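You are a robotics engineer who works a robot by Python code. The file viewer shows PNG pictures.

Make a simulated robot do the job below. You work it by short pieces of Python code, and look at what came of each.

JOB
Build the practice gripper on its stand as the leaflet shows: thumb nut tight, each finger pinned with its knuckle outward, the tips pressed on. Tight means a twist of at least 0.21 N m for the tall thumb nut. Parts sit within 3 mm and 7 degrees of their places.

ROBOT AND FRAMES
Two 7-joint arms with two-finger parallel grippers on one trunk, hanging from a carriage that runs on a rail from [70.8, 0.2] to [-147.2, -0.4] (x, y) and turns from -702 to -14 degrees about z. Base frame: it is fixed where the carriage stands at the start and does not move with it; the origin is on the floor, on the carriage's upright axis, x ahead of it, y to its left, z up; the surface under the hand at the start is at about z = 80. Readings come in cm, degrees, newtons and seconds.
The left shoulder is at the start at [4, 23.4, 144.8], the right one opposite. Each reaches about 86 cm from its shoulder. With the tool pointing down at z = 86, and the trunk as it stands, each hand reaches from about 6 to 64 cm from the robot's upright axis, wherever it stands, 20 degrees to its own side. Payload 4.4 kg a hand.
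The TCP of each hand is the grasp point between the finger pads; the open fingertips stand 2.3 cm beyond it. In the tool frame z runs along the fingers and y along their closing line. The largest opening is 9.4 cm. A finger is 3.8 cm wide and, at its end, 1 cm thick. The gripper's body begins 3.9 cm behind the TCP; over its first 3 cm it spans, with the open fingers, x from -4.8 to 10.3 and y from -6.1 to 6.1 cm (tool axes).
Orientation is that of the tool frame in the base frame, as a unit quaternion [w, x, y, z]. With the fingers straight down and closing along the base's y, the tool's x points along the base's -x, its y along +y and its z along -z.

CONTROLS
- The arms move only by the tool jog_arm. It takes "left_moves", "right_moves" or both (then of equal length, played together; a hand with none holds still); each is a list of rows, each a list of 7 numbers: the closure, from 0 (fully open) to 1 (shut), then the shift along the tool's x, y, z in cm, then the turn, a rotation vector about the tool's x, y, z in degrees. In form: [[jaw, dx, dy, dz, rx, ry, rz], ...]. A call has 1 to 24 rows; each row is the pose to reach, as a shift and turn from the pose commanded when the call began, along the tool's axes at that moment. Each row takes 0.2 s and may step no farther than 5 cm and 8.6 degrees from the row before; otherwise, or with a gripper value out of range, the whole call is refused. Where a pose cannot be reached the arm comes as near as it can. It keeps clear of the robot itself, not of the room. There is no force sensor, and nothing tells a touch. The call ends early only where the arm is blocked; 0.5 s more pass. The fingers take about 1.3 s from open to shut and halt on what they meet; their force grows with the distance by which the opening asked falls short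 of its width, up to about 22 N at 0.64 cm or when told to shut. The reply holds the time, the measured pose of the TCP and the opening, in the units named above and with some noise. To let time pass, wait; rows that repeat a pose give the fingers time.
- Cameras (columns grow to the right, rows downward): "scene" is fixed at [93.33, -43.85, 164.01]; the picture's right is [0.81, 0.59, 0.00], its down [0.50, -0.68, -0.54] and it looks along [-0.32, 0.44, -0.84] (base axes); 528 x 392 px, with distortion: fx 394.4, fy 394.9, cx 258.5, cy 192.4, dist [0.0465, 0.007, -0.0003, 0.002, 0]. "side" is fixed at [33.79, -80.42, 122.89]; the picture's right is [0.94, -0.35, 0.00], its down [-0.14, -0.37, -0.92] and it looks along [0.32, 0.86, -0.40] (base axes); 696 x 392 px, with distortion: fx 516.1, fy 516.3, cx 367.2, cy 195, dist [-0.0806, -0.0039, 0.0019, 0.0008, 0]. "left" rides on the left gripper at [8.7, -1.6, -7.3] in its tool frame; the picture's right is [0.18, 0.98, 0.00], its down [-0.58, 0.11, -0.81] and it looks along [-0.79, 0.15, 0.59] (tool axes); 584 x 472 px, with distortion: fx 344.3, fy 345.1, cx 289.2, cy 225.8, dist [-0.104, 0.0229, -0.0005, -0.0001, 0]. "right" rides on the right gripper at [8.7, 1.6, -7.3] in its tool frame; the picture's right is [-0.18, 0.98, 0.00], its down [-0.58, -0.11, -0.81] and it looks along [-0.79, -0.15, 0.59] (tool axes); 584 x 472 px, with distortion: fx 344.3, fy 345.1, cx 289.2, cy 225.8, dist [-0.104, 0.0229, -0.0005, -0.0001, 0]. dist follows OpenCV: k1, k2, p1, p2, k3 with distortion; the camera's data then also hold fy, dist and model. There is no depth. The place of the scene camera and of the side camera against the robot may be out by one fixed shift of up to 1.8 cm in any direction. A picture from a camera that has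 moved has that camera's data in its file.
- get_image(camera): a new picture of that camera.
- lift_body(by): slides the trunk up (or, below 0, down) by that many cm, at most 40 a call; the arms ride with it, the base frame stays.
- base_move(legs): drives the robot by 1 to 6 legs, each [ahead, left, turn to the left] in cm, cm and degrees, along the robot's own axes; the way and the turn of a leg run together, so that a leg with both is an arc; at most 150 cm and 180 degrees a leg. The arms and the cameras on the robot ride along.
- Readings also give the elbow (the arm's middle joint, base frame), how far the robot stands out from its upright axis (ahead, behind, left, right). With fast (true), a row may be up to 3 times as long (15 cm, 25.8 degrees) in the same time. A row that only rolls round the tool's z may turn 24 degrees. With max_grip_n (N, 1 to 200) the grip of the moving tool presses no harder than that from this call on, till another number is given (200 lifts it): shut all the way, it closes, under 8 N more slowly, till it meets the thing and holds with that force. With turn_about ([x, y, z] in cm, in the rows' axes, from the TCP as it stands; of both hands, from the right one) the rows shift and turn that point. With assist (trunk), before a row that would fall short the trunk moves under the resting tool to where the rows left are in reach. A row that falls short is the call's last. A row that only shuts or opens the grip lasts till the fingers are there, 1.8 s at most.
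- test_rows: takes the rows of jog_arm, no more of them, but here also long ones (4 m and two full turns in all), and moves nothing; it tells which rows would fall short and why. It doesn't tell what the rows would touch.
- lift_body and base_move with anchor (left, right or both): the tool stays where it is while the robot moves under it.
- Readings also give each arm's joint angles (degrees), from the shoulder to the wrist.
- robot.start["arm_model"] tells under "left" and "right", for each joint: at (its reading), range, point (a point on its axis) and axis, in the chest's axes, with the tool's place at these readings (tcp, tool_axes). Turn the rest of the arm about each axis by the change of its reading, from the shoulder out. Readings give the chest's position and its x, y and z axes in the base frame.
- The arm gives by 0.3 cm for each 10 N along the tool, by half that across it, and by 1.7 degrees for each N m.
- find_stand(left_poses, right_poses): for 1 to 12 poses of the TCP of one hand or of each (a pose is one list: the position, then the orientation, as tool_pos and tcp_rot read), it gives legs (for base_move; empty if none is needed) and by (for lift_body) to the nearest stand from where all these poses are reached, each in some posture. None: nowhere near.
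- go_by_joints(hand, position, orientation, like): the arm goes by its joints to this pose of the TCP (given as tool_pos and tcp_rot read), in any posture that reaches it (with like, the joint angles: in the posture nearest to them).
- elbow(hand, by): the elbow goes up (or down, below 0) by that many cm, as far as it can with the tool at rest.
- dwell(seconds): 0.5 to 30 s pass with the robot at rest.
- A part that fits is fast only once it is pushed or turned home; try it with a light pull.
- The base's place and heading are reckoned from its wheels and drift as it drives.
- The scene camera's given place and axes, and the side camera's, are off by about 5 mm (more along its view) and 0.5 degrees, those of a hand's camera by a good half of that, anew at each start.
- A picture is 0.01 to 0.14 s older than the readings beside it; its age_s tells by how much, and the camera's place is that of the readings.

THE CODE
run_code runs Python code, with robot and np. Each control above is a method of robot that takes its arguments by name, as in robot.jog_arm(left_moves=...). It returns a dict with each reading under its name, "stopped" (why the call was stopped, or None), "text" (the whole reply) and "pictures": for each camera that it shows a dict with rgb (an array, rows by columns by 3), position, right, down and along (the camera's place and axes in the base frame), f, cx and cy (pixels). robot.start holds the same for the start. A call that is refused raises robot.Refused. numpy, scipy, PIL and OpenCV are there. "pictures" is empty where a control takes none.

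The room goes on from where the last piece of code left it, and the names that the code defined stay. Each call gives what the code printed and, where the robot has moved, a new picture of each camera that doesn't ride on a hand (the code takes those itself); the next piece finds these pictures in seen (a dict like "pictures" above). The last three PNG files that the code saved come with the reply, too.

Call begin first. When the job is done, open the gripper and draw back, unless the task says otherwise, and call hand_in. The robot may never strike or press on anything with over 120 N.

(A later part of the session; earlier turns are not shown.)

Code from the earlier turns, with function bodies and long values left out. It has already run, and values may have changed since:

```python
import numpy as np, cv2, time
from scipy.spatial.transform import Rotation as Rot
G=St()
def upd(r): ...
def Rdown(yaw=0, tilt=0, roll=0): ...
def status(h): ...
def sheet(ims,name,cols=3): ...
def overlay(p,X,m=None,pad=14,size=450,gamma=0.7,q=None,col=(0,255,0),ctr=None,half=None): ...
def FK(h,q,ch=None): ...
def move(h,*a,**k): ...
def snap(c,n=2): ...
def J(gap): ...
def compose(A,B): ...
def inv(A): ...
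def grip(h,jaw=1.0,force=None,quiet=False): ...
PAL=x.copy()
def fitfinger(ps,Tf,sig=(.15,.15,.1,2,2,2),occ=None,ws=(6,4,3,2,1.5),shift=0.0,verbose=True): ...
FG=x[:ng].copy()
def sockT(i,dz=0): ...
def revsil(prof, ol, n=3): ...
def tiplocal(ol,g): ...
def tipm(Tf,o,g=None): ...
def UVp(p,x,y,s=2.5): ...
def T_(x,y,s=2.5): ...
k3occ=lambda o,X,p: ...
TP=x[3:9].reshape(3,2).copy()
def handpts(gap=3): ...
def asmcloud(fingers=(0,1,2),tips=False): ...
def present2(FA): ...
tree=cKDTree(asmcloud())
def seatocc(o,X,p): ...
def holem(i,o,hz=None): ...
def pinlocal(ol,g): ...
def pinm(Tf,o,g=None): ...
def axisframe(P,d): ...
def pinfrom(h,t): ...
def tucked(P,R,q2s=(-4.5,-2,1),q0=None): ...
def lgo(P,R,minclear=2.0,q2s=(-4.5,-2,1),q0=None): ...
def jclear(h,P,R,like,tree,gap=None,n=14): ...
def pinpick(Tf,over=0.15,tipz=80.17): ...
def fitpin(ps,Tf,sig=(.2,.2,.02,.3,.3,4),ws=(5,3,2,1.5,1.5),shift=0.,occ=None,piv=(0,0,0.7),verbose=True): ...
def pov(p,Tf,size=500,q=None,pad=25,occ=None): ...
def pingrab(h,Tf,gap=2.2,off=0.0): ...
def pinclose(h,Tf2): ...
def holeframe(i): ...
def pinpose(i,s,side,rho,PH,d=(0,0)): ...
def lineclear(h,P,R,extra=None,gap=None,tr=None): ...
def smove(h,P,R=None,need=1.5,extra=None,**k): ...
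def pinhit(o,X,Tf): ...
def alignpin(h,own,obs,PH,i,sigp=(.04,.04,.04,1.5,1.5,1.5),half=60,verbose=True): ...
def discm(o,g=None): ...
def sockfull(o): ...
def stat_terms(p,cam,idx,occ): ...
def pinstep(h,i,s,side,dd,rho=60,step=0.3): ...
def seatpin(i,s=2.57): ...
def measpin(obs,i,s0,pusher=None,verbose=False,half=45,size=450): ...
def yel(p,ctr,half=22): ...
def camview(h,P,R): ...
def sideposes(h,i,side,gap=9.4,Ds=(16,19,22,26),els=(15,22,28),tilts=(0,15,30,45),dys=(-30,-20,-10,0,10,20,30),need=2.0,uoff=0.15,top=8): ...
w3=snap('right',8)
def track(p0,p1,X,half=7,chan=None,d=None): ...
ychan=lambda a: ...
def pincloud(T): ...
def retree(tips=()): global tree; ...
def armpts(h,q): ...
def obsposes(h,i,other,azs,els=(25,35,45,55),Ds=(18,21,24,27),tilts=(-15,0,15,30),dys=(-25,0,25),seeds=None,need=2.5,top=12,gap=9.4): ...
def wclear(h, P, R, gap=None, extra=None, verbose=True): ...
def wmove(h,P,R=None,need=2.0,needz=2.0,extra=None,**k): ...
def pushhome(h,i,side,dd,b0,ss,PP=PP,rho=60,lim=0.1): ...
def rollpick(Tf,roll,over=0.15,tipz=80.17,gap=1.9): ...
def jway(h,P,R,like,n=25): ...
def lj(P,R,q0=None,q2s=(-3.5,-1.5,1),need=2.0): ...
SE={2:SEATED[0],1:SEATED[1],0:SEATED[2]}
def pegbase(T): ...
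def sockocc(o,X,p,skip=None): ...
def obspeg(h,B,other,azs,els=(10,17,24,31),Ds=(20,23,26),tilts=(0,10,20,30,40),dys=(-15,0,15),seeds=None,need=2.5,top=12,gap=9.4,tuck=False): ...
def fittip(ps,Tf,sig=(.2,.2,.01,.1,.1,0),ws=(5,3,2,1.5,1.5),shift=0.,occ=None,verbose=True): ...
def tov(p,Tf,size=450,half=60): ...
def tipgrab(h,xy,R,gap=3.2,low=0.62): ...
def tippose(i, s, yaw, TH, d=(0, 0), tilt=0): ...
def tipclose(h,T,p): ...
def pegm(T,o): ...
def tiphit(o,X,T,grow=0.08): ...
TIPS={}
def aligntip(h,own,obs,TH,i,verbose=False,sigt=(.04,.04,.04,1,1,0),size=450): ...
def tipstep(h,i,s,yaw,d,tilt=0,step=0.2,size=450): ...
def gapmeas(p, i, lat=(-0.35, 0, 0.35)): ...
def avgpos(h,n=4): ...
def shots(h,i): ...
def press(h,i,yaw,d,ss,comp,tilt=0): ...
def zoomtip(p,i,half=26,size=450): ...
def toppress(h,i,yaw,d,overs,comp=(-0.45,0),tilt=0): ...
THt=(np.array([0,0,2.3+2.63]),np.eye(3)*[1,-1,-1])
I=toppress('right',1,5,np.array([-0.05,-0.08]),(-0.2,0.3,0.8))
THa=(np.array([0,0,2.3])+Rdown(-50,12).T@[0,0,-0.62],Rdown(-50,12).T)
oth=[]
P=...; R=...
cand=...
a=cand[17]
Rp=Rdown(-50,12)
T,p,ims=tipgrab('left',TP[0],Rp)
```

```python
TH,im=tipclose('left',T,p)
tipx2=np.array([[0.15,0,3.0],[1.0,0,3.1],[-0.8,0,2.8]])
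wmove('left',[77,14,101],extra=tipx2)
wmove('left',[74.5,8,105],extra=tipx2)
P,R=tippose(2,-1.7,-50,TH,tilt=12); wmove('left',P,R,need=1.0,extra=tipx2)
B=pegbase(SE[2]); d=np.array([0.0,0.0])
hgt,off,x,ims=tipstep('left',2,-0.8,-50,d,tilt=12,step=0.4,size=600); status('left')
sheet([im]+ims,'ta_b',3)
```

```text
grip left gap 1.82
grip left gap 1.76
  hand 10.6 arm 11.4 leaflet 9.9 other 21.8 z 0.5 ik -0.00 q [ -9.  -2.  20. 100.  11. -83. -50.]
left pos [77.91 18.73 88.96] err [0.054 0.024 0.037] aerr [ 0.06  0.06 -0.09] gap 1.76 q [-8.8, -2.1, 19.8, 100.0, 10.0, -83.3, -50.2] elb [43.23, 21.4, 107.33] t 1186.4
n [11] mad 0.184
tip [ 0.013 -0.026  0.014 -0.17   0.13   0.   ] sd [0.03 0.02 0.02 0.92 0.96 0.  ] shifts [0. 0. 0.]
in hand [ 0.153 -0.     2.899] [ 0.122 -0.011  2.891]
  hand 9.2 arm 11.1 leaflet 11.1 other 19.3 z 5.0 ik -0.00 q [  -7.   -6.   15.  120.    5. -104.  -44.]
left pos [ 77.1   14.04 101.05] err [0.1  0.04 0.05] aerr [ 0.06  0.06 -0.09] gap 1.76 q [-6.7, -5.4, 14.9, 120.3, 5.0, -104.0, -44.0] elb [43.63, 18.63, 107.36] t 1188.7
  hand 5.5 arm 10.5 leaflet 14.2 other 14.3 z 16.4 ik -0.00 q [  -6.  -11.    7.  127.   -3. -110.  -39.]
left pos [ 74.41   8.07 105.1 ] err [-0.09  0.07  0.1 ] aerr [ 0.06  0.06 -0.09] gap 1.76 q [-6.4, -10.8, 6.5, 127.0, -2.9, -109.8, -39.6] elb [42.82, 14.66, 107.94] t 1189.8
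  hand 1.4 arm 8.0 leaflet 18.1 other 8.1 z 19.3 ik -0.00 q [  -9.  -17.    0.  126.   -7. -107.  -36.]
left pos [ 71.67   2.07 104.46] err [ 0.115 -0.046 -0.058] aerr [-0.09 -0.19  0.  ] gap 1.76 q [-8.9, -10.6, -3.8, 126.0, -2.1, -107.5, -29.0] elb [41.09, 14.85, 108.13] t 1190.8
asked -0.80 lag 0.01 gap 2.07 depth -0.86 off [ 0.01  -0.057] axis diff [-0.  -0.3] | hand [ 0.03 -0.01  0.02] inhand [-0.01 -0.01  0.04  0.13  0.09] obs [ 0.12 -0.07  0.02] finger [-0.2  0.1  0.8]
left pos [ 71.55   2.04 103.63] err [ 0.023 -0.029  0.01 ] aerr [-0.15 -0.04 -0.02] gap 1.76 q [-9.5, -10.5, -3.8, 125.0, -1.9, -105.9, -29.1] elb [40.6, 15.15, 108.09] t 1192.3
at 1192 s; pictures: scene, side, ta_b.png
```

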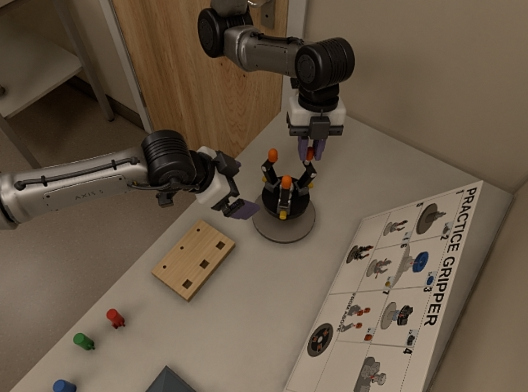

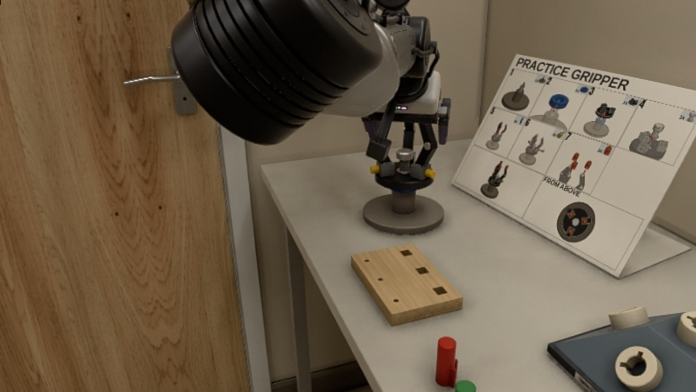

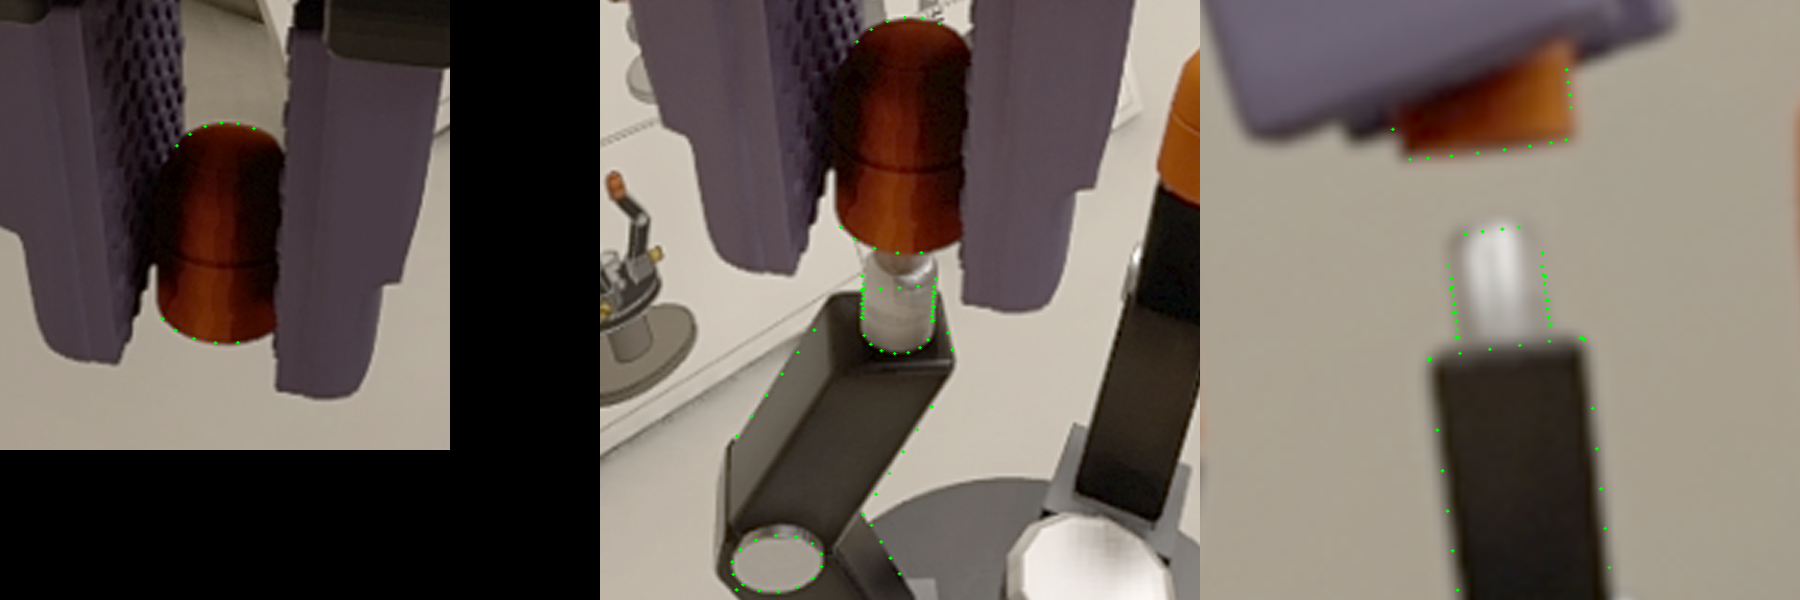

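```python
d=np.array([-0.02,0.03])
I=press('left',2,-50,d,(-0.2,0.15,0.45,0.75,1.05,1.3,1.55,1.75),(-0.3,0.22),tilt=12)
sheet(I,'ta_c',4)
```

```text
s -0.20 gap 1.45 lag 0.04 err [ 0.1  -0.06 -0.07]
s 0.15 gap 1.17 lag 0.10 err [ 0.   -0.03  0.13]
s 0.45 gap 0.98 lag 0.22 err [0.08 0.01 0.07]
s 0.75 gap 0.71 lag 0.24 err [ 0.02 -0.08  0.11]
s 1.05 gap 0.55 lag 0.39 err [0.08 0.04 0.27]
s 1.30 gap 0.23 lag 0.32 err [-0.04  0.08  0.19]
s 1.55 gap -0.01 lag 0.32 err [ 0.2  -0.14  0.34]
s 1.75 gap -0.03 lag 0.51 err [ 0.21 -0.12  0.51]
at 1203 s; pictures: scene, side, ta_c.png
```

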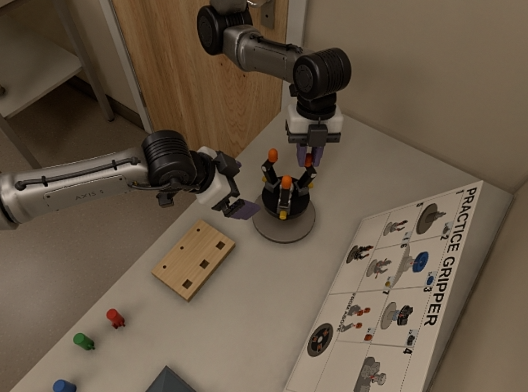

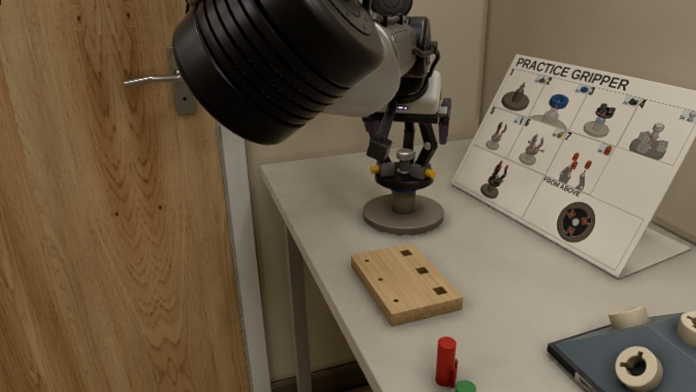

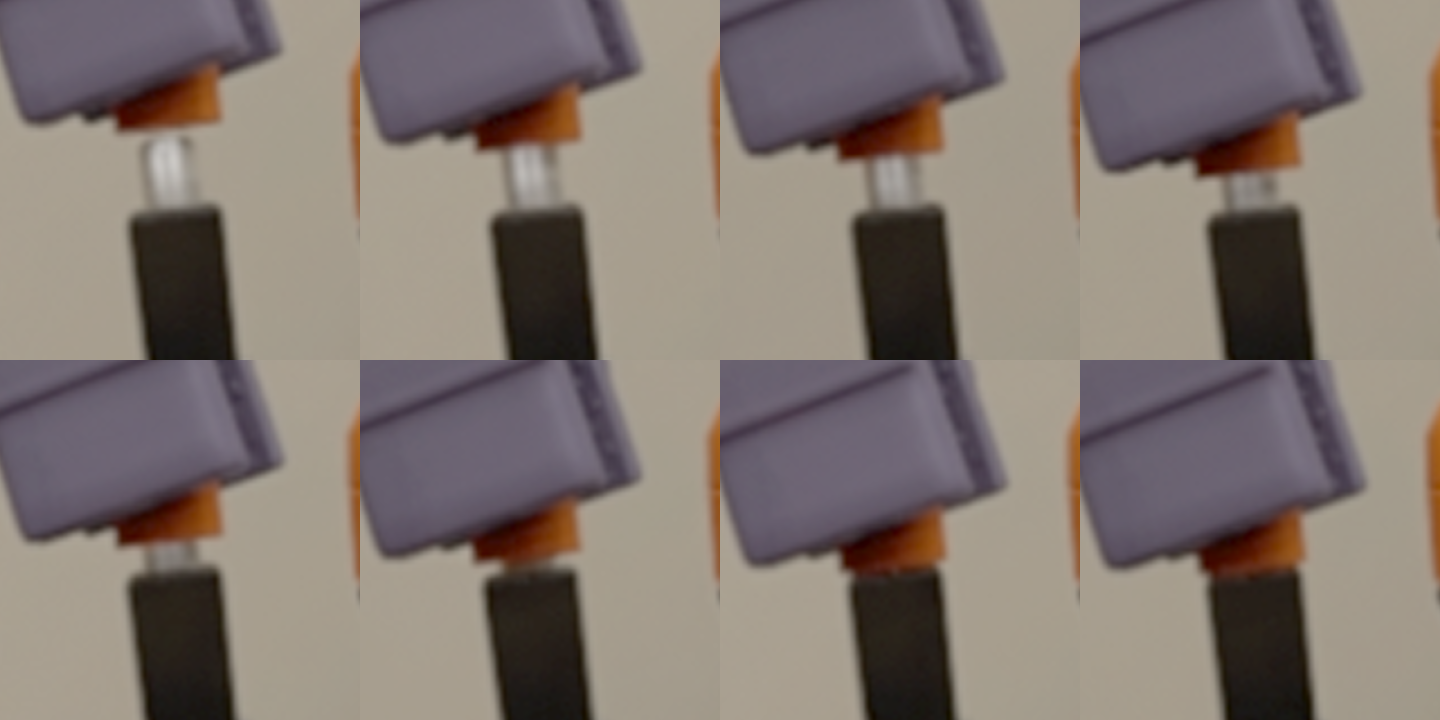

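```python
I=[]
P,R=tippose(2,1.28,-50,TH,d,12); move('left',P,R,step=0.2,quiet=True); upd(robot.dwell(seconds=0.5))
grip('left',J(2.5)); I.append(shots('left',2))
grip('left',1,2); upd(robot.dwell(seconds=0.5))
P,R=tippose(2,0.8,-50,TH,d,12); move('left',P,R,step=0.1,quiet=True); upd(robot.dwell(seconds=0.5)); I.append(shots('left',2))
P,R=tippose(2,1.0,-50,TH,d,12); move('left',P,R,step=0.1,quiet=True)
grip('left',J(3.2),200,quiet=True)
move('left',P+[0.1,0.15,3.2],R,step=1); upd(robot.dwell(seconds=0.5)); I.append(shots('left',2))
TIPS[2]=(pegbase(SE[2]),SE[2][1]); retree((0,1,2))
sheet(I,'ta_d',3)
```

```text
grip left gap 2.42
   gap -0.08 err [-0.06  0.04  0.14]
grip left gap 1.82
   gap 0.10 err [ 0.05  0.09 -0.07]
left pos [ 71.72   2.34 105.  ] err [ 0.167  0.184 -0.023] aerr [-0.14 -0.3   0.01] gap 3.22 q [-8.4, -10.3, -4.2, 126.9, -1.8, -108.5, -28.5] elb [41.44, 15.14, 108.13] t 1213.2
   gap -0.04 err [ 0.14  0.18 -0.05]
at 1214 s; pictures: scene, side, ta_d.png
```

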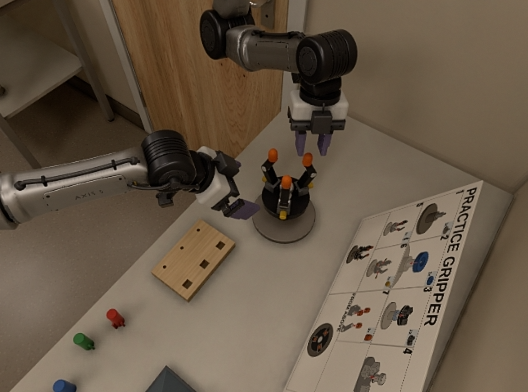

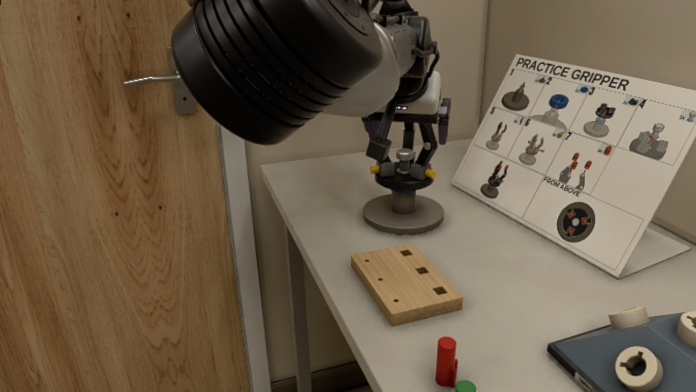

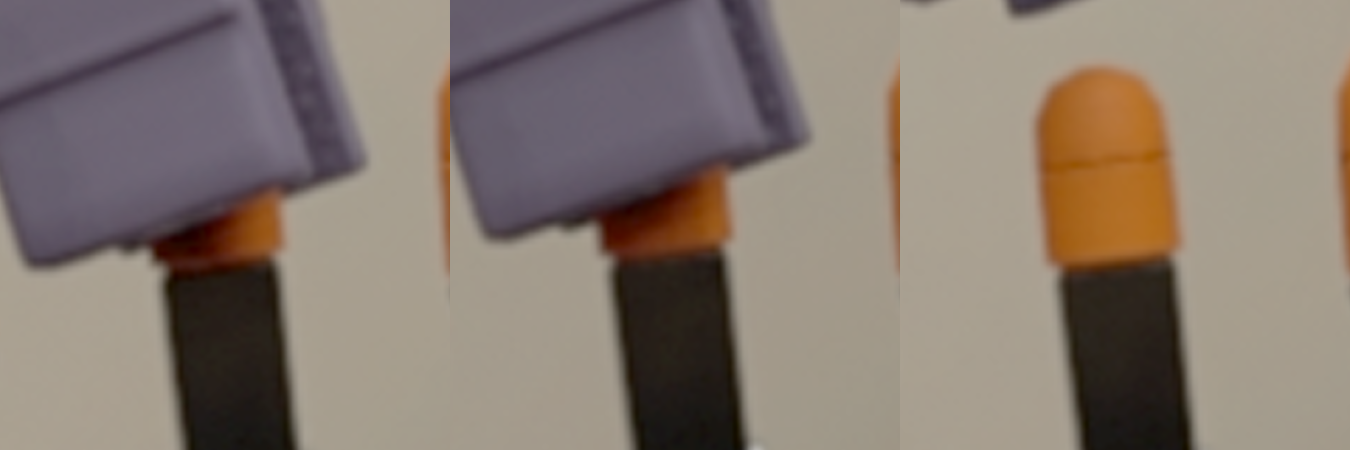

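```python
P,R=tippose(2,FG[14]-1.2,-50,(np.array([0,0,4.93]),Rdown(-50,8).T),tilt=8); wmove('left',P,R,need=0.8,step=0.5)
I=toppress('left',2,-50,np.array([0.0,0.0]),(-0.2,0.3,0.75),comp=(-0.3,0.22),tilt=8)
sheet(I,'ta_e',3)
```

```text
hand 1.3 arm 6.9 leaflet 20.2 other 8.1 z 20.1 ik -0.00 q [  -7.  -10.   -5.  126.   -4. -112.  -28.]
left pos [ 71.52   2.29 104.94] err [ 0.105 -0.02   0.128] aerr [-0.05  0.09  0.13] gap 3.22 q [-7.1, -10.0, -4.8, 125.3, -3.7, -112.3, -27.9] elb [42.3, 14.97, 108.08] t 1214.3
over -0.20 gap -0.05 err [-0.02  0.01  0.02]
over 0.30 gap -0.06 err [ 0.1  -0.05  0.38]
over 0.75 gap -0.08 err [ 0.29 -0.09  0.82]
free gap -0.09
at 1223 s; pictures: scene, side, ta_e.png
```

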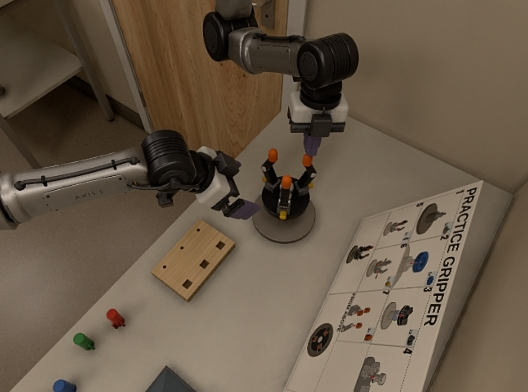

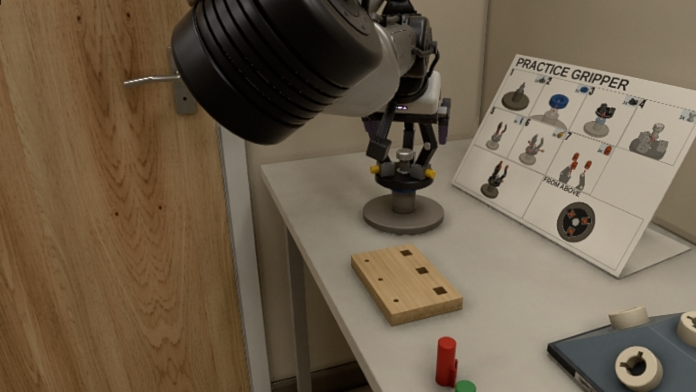

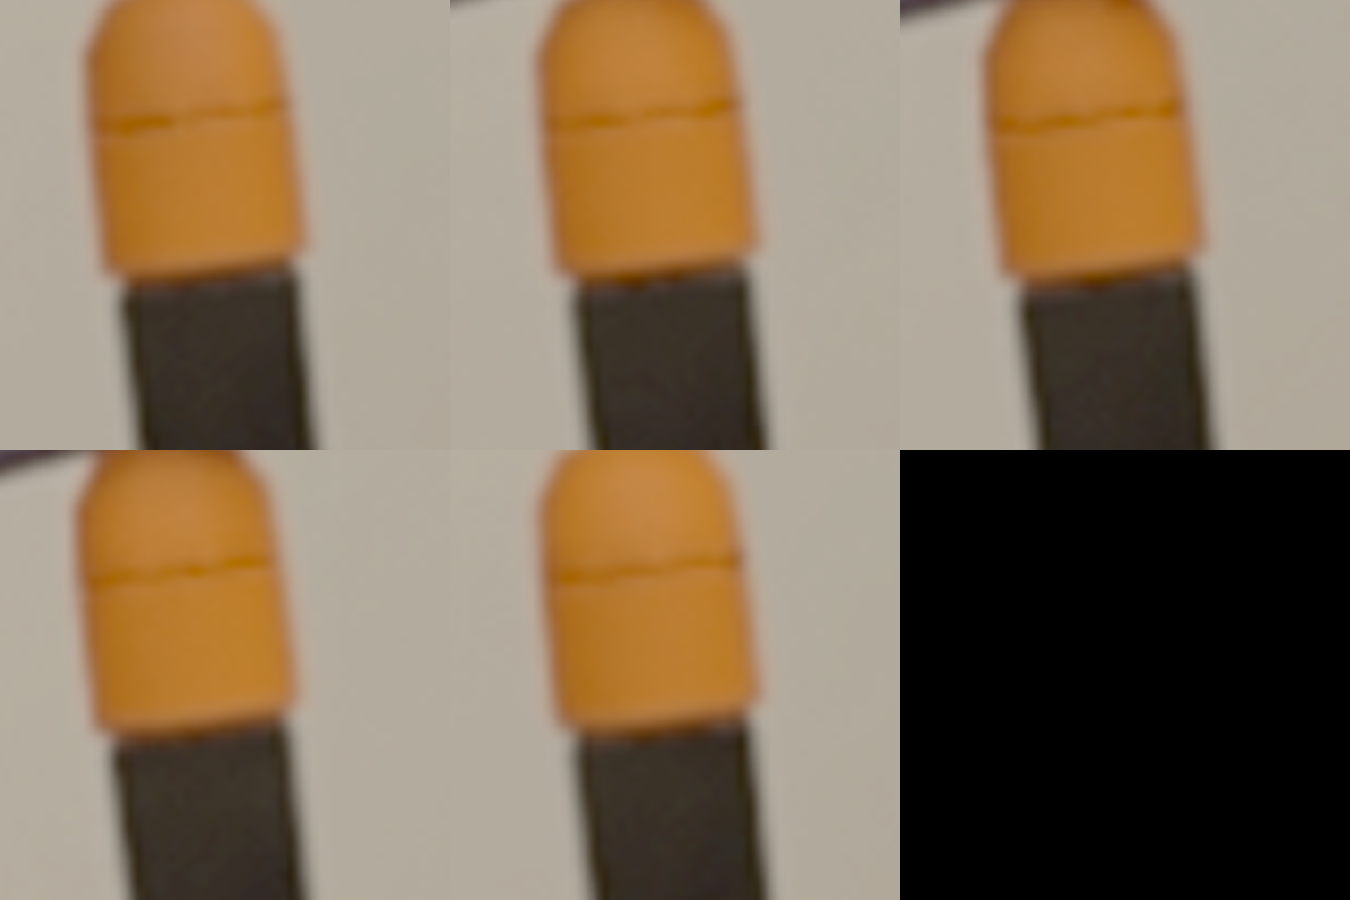

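```python
wmove('left',G.cmd['left'][0]+[0.5,1,1.0],Rdown(-50,12),need=0.8)
wmove('left',[75,13,103],Rdown(-60,12),need=1.5)
grip('left',0,quiet=True)
wmove('left',[74,17,96],Rdown(-70,10))
I=[]
cs=sideposes('right',0,+1,top=0,Ds=(22,),els=(22,),tilts=(15,),dys=(0,))
wmove('right',[63,-16,97],Rdown(80,20))
a=cs[0]; wmove('right',a[9],a[8]); upd(robot.dwell(seconds=0.5)); v0=snap('right',8)
d0,im=measpin(v0,0,2.45,None,size=500,half=36); I.append(im)
c,Rs=holeframe(0); I.append(overlay(v0,np.zeros((1,3))+[0,0,500],size=500,ctr=c+Rs[:,0]*0.2,half=30,gamma=0.6))
I.append(overlay(v0,np.zeros((1,3))+[0,0,500],size=500,ctr=[*PAL[:2],89],half=115,gamma=0.6))
sheet(I,'chk0',3)
```

```text
hand 2.2 arm 8.0 leaflet 21.3 other 9.2 z 21.2 ik -0.00 q [  -8.   -9.   -5.  128.   -4. -110.  -28.]
left pos [ 71.98   3.24 105.95] err [ 0.065 -0.07   0.138] aerr [ 0.1  -0.07  0.18] gap 0.0 q [-8.0, -8.4, -5.2, 128.4, -4.1, -110.2, -28.2] elb [41.78, 15.96, 108.02] t 1224.1
  hand 2.2 arm 7.9 leaflet 16.8 other 10.4 z 18.4 ik -0.00 q [ -10.    2.    7.  125.   13. -107.  -42.]
left pos [ 74.9   12.87 102.83] err [-0.1  -0.13 -0.17] aerr [-0.04  0.09 -0.1 ] gap 0.0 q [-9.7, 2.2, 7.6, 125.2, 12.8, -107.2, -42.0] elb [43.53, 23.41, 107.42] t 1225.3
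  hand 6.6 arm 10.5 leaflet 12.9 other 16.5 z 11.4 ik -0.00 q [-15.   8.   9. 116.  18. -96. -53.]
left pos [74.01 16.98 95.97] err [ 0.01 -0.02 -0.03] aerr [0.05 0.32 0.33] gap 9.39 q [-14.9, 7.5, 8.7, 116.0, 17.8, -96.2, -52.7] elb [41.73, 28.11, 108.03] t 1228.6
  hand 6.9 arm 10.6 leaflet 23.4 other 20.6 z 12.2 ik -0.00 q [ 44.  33. -92. 109.  51. -60. -21.]
right pos [ 63.07 -16.15  97.06] err [ 0.07 -0.15  0.06] aerr [-0.06 -0.21 -0.01] gap 9.41 q [44.0, 33.2, -91.8, 109.0, 51.2, -59.8, -21.6] elb [44.91, -47.99, 120.63] t 1229.9
  hand 2.5 arm 4.3 leaflet 18.6 other 19.6 z 8.7 ik -0.00 q [ 45.  22. -95.  96.  52. -62. -28.]
right pos [ 66.03 -11.93  93.51] err [0.06  0.005 0.134] aerr [ 0.12 -0.11 -0.11] gap 9.41 q [45.7, 22.2, -95.8, 96.9, 51.9, -61.5, -26.9] elb [49.3, -42.9, 119.92] t 1231.0
pin depth 2.43 +-0.02 [ 0.01 -0.02  1.41  0.56] cam [ 0.09 -0.36  0.13  0.24 -0.   -0.09]
at 1231 s; pictures: scene, side, chk0.png
```

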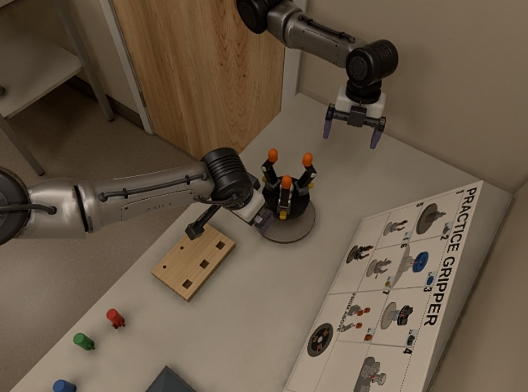

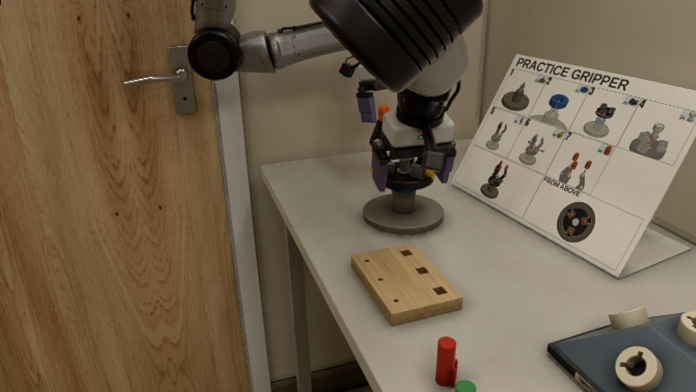

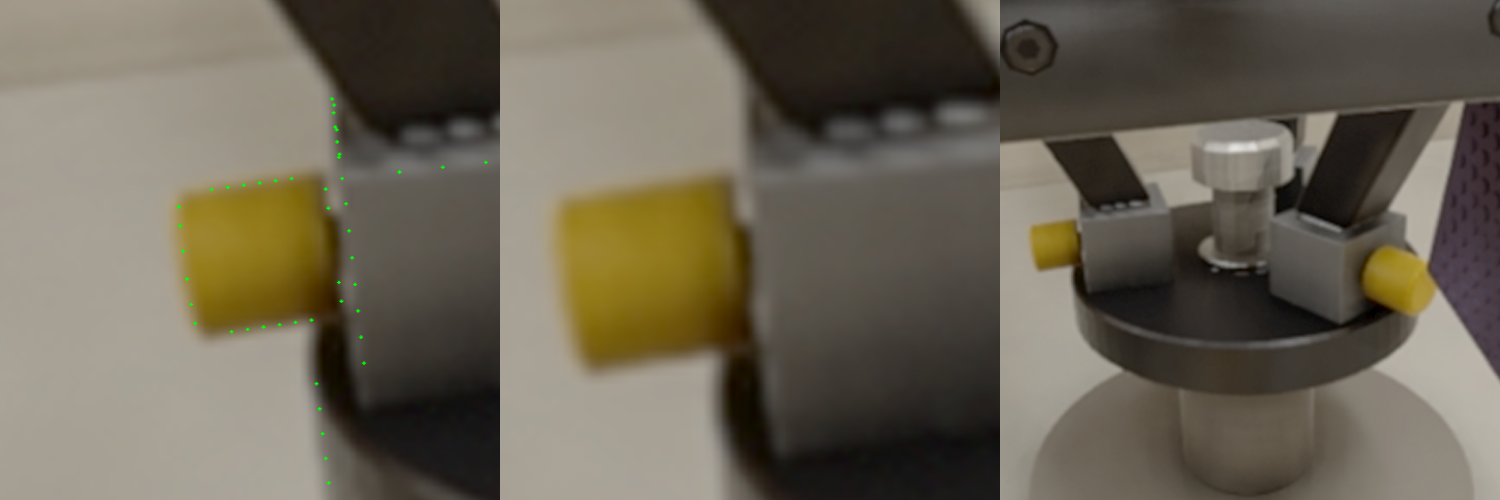

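```python
I=[overlay(w3,np.zeros((1,3))+[0,0,500],size=450,ctr=[*PAL[:2],91],half=45,gamma=0.8),overlay(v0,np.zeros((1,3))+[0,0,500],size=450,ctr=[*PAL[:2],91],half=45,gamma=0.8)]
cs=sideposes('right',1,-1,top=3,Ds=(22,26),els=(22,28),tilts=(0,15,30),dys=(-20,-10,0,10),need=2.5)
a=cs[0]
wmove('right',[61,-16,97],Rdown(55,15),need=2)
wmove('right',a[9],a[8]); upd(robot.dwell(seconds=0.5)); v1=snap('right',8)
d1,im=measpin(v1,1,2.45,None,size=450,half=36); I.append(im)
I.append(overlay(v1,np.zeros((1,3))+[0,0,500],size=450,ctr=[*PAL[:2],89],half=115,gamma=0.6))
sheet(I,'chk1',4)
```

```text
0 22 22 37 15 3.7 [ 62.9 -11.   93.4] [ 31.  23. -85. 105.  26. -72.  25.] [ 43. -41. 114.]
1 22 28 37 15 2.7 [ 63.8 -10.5  95.5] [ 33.  23. -85. 107.  28. -74.  26.] [ 44. -41. 115.]
2 22 22 27 15 3.8 [ 63.6 -12.6  93.4] [ 29.  24. -82. 105.  24. -73.  33.] [ 42. -41. 114.]
  hand 3.7 arm 5.2 leaflet 19.4 other 20.4 z 9.2 ik -0.00 q [ 38.  33. -89. 114.  36. -69.   9.]
right pos [ 61.2  -16.02  97.03] err [ 0.2  -0.02  0.03] aerr [-0.03 -0.05  0.14] gap 9.41 q [37.3, 33.4, -88.1, 114.1, 36.6, -68.9, 8.1] elb [42.59, -47.42, 118.72] t 1232.9
  hand 3.7 arm 5.4 leaflet 22.0 other 17.8 z 8.7 ik -0.00 q [ 31.  23. -85. 105.  26. -72.  25.]
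right pos [ 63.06 -11.04  93.48] err [ 0.138 -0.055  0.104] aerr [ 0.09  0.24 -0.04] gap 9.41 q [30.3, 23.5, -84.5, 104.9, 26.4, -71.8, 25.0] elb [42.24, -40.86, 114.0] t 1234.0
pin depth 2.48 +-0.03 [-0.   -0.01  1.5  -0.6 ] cam [-0.15 -0.28 -0.01 -0.08 -0.02 -0.01]
at 1234 s; pictures: scene, side, chk1.png
```

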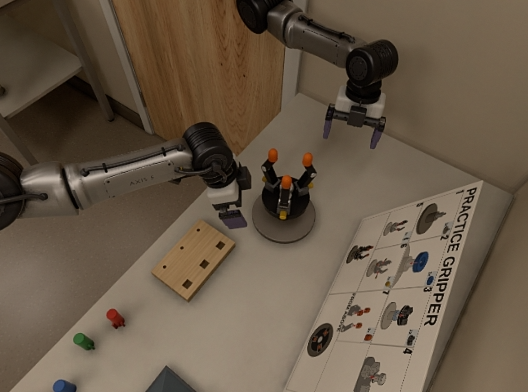

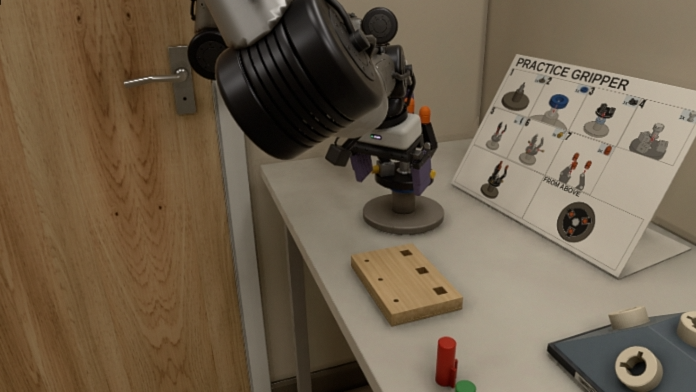

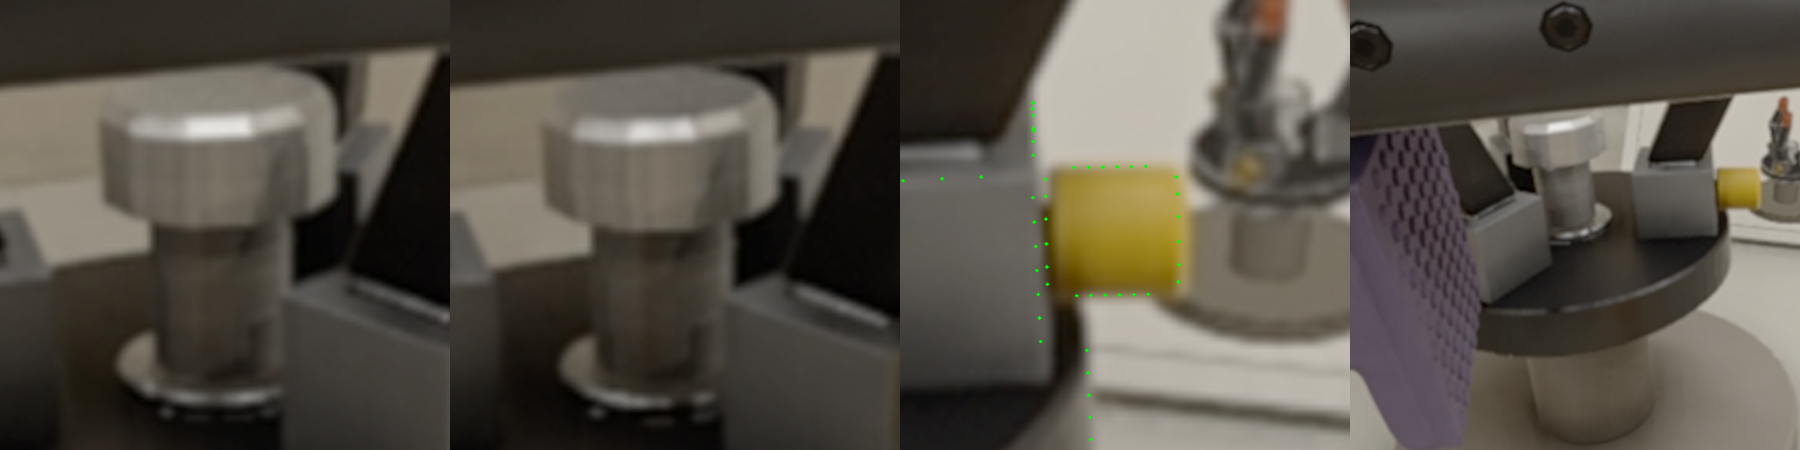

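```python
wmove('right',[64,-18,99],Rdown(55,5))
wmove('right',[75,-20,100],Rdown(110,0))
wmove('right',[82.5,-10,99],Rdown(150,0))
wmove('right',[82.6,-2.2,96.5],Rdown(150,0)); upd(robot.dwell(seconds=0.5)); v2=snap('right',8)
d2,im=measpin(v2,2,2.45,None,size=500,half=36); c,Rs=holeframe(2)
I=[im,overlay(v2,np.zeros((1,3))+[0,0,500],size=500,ctr=c+Rs[:,0]*0.2,half=30,gamma=0.6),overlay(v2,np.zeros((1,3))+[0,0,500],size=500,ctr=[*PAL[:2],89],half=115,gamma=0.6)]
sheet(I,'chk2',3)
```

```text
hand 4.7 arm 6.2 leaflet 22.3 other 18.7 z 9.5 ik -0.00 q [ 42.  30. -86. 111.  44. -81.   6.]
right pos [ 64.21 -18.05  99.14] err [ 0.21 -0.05  0.14] aerr [ 0.21 -0.19 -0.02] gap 9.41 q [42.9, 30.3, -86.8, 111.1, 44.0, -80.2, 6.3] elb [46.09, -46.56, 120.22] t 1235.8
  hand 8.8 arm 9.8 leaflet 14.9 other 25.1 z 14.6 ik -0.00 q [ 59.  21. -95.  91.  60. -75. -55.]
right pos [ 75.26 -20.26 100.12] err [ 0.26 -0.26  0.12] aerr [ 0.03 -0.16 -0.05] gap 9.41 q [58.4, 21.1, -94.0, 90.6, 59.5, -75.9, -55.9] elb [54.56, -43.49, 125.65] t 1237.9
  hand 6.4 arm 7.4 leaflet 7.3 other 16.6 z 14.7 ik -0.00 q [ 62.   1. -98.  66.  66. -72. -99.]
right pos [ 82.83 -10.09  99.17] err [ 0.33 -0.09  0.17] aerr [-0.05  0.25  0.09] gap 9.41 q [61.7, 0.5, -98.2, 66.0, 66.7, -71.9, -99.1] elb [61.05, -32.14, 126.32] t 1239.6
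  hand 4.8 arm 5.9 leaflet 5.1 other 9.5 z 12.2 ik -0.00 q [  58.  -12. -100.   53.   65.  -70.  -99.]
right pos [82.64 -2.2  96.7 ] err [ 0.04 -0.    0.2 ] aerr [-0.05  0.25 -0.02] gap 9.41 q [57.5, -11.4, -98.7, 53.0, 64.6, -70.6, -99.0] elb [61.54, -24.13, 124.92] t 1240.6
pin depth 2.44 +-0.02 [-0.03 -0.04  2.55 -1.71] cam [ 0.28 -0.05  0.1   0.13  0.07  0.06]
at 1241 s; pictures: scene, side, chk2.png
```

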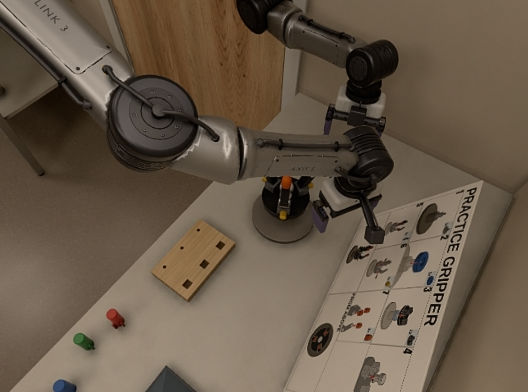

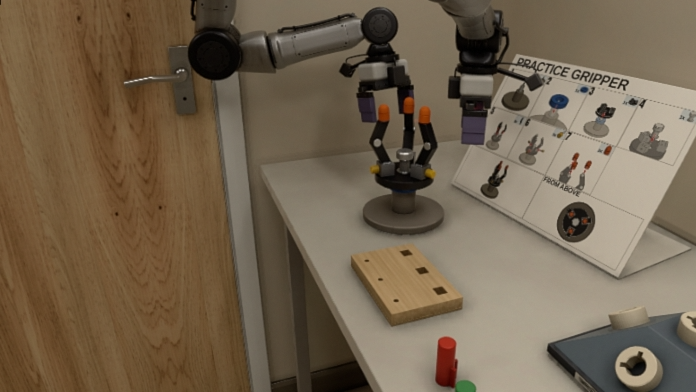

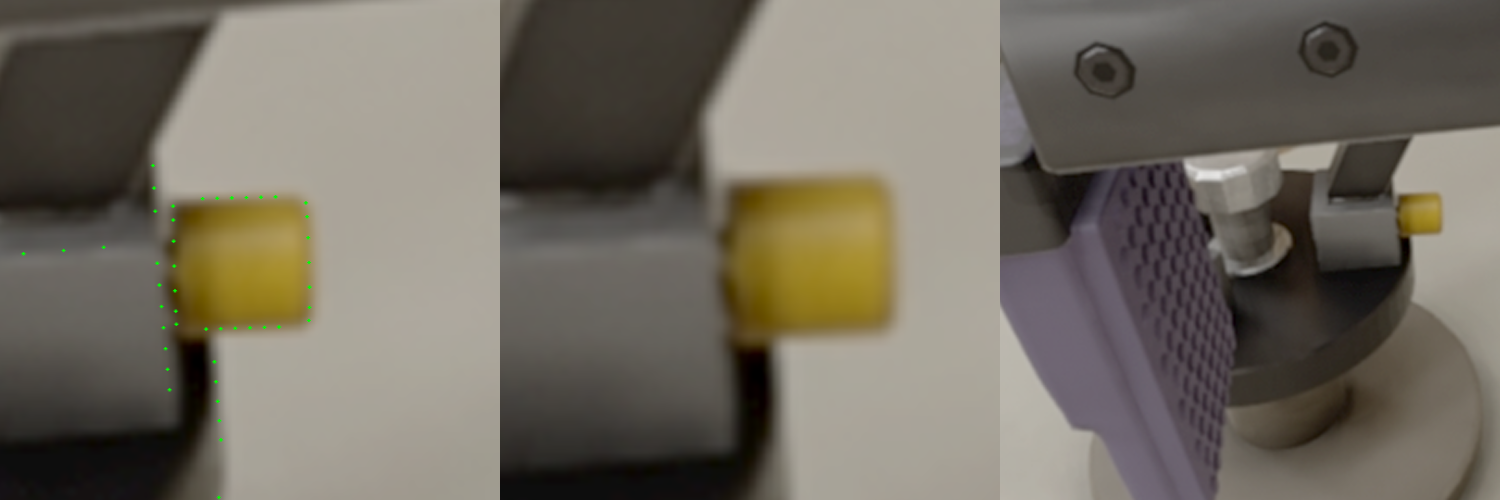

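```python
wmove('right',[82.5,-10,101],Rdown(150,0))
wmove('right',[73,-21,103],Rdown(100,10))
wmove('right',[63,-18,101],Rdown(62,25)); upd(robot.dwell(seconds=0.5)); f1=snap('right',6)
lj([71,16,101],Rdown(-85,28),q0=[-18,-2,18,124,30,-100,-70],need=3); upd(robot.dwell(seconds=0.5)); f2=snap('left',6)
def occ_all(i):
    def f(o,X,p):
        m=sockocc(o,X,p,i)|(X[:,2]>98.6)
        for T in TIPS.values(): m|=tiphit(o,X,T,0.2)
        return m
    return f
for i in range(3):
    T,x=fitfinger([f1,f2],SE[i],sig=(.05,.05,.05,1.5,1.5,1.5),occ=occ_all(i),shift=0.1,ws=(5,4,3,2,1.5,1.5),verbose=False)
    S=sockT(i,0.15); print(i,'off nominal: deg %.1f'%np.degrees(Rot.from_matrix(T[1]@S[1].T).magnitude()),'root',(T[0]-S[0]).round(2))
wmove('right',[56,-27,104],Rdown(50,15)); upd(robot.dwell(seconds=2))
print(G.last['left_finger_gap'],G.last['right_finger_gap'])
sheet([overlay(f,np.zeros((1,3))+[0,0,500],size=750,ctr=[*PAL[:2],92],half=165,gamma=0.75) for f in(f1,f2)],'final',2)
```

```text
hand 5.0 arm 6.0 leaflet 5.5 other 10.6 z 12.8 ik -0.00 q [ 63.   2. -97.  69.  66. -74. -97.]
right pos [ 82.57 -10.11 101.15] err [ 0.07 -0.11  0.15] aerr [ 0.11 -0.03 -0.02] gap 9.41 q [63.4, 1.7, -97.5, 69.7, 67.2, -73.7, -97.3] elb [61.71, -32.54, 127.29] t 1242.3
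  hand 7.3 arm 8.7 leaflet 9.4 other 17.7 z 16.8 ik -0.00 q [ 57.  28. -89.  98.  67. -74. -50.]
right pos [ 73.28 -21.1  102.98] err [ 0.28 -0.1  -0.02] aerr [ 0.1  -0.04 -0.15] gap 9.41 q [57.2, 27.9, -88.9, 97.5, 66.8, -73.3, -49.7] elb [51.86, -47.05, 126.02] t 1244.1
  hand 11.3 arm 13.5 leaflet 19.2 other 25.9 z 16.1 ik -0.00 q [ 38.  39. -82. 117.  45. -60.  -5.]
right pos [ 63.14 -18.01 101.05] err [ 0.14 -0.01  0.05] aerr [ 0.25 -0.04 -0.07] gap 9.41 q [38.5, 39.3, -82.7, 117.3, 45.5, -59.9, -5.3] elb [40.64, -49.9, 121.09] t 1245.7
  hand 9.4 arm 11.1 leaflet 12.8 other 24.5 z 11.5 elbow-room 3.0 wall 6.2 q [ -16.   -4.   23.  124.   32. -105.  -79.] err 0.00
gbj ik err 0.0 q [ -16.   -4.   23.  124.   32. -105.  -79.] max elbow y 28.0 min z 96.1
left pos [ 70.93  15.94 101.02] err [-0.07 -0.06  0.02] aerr [ 0.07 -0.14  0.13] gap 9.39 q [-16.3, -2.9, 22.7, 124.4, 32.8, -104.2, -78.0] elb [38.6, 22.87, 108.26] t 1247.4
0 off nominal: deg 3.8 root [ 0.07 -0.04  0.02]
1 off nominal: deg 3.2 root [-0.11  0.05  0.02]
2 off nominal: deg 3.0 root [-0.05 -0.07  0.01]
  hand 13.1 arm 15.6 leaflet 26.8 other 25.7 z 16.5 ik -0.00 q [ 36.  55. -81. 130.  42. -68.   6.]
right pos [ 56.2  -27.09 104.01] err [ 0.2  -0.09  0.01] aerr [ 0.38 -0.29 -0.08] gap 9.41 q [36.1, 55.0, -80.1, 130.4, 42.7, -67.9, 5.8] elb [33.69, -55.47, 125.7] t 1249.1
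9.39 9.41
at 1251 s; pictures: scene, side, final.png
```

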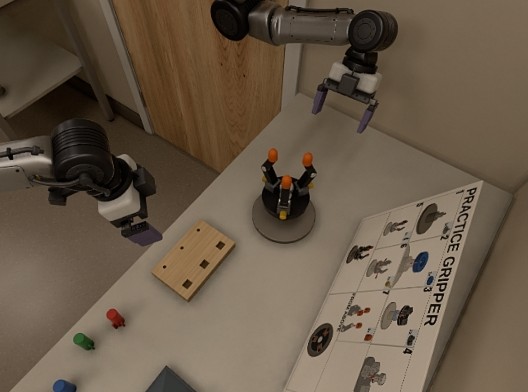

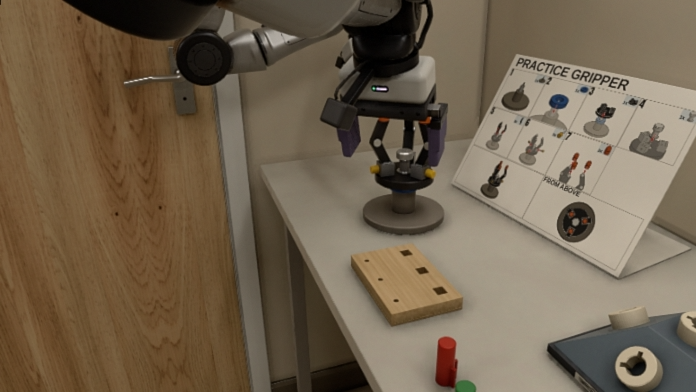

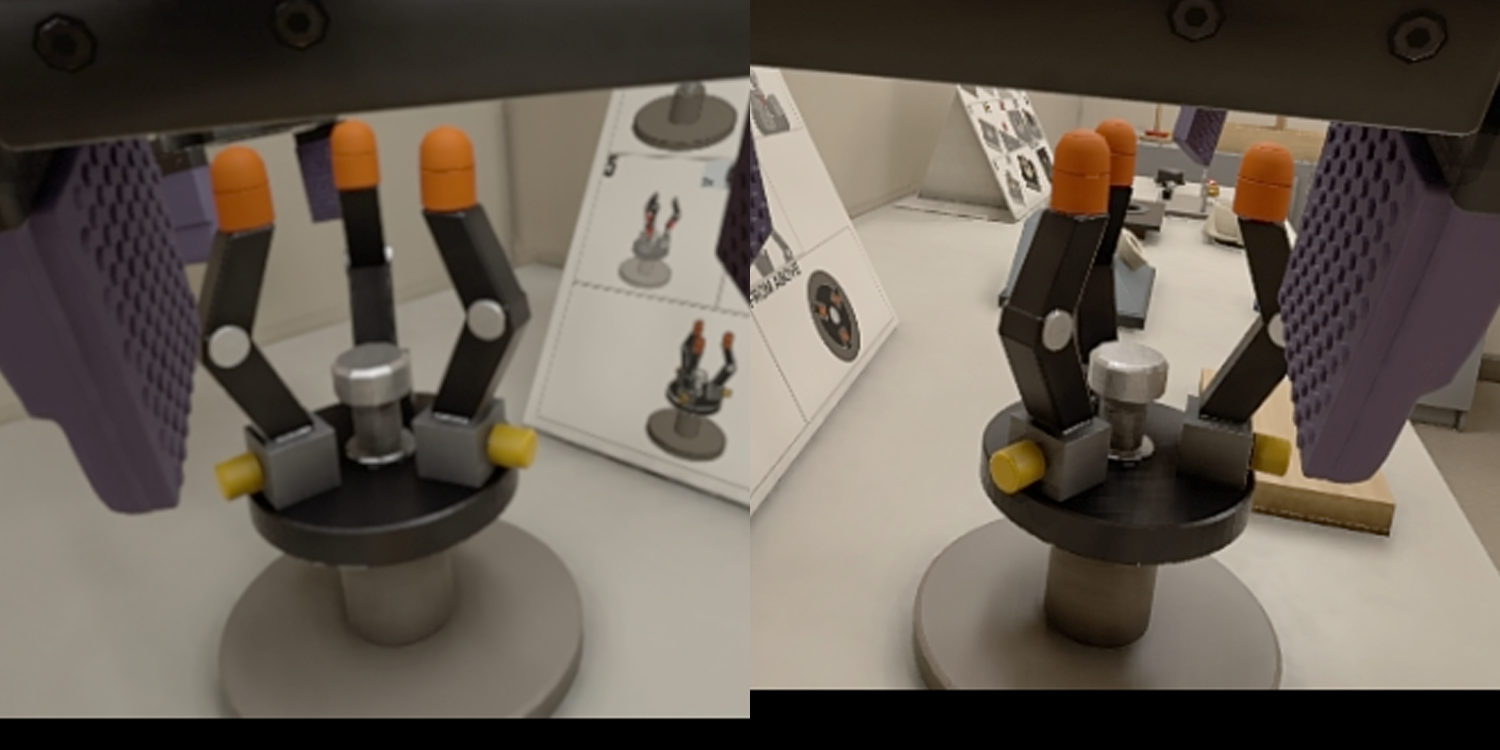

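Request:
hand_in()

```text
Handed in.
```

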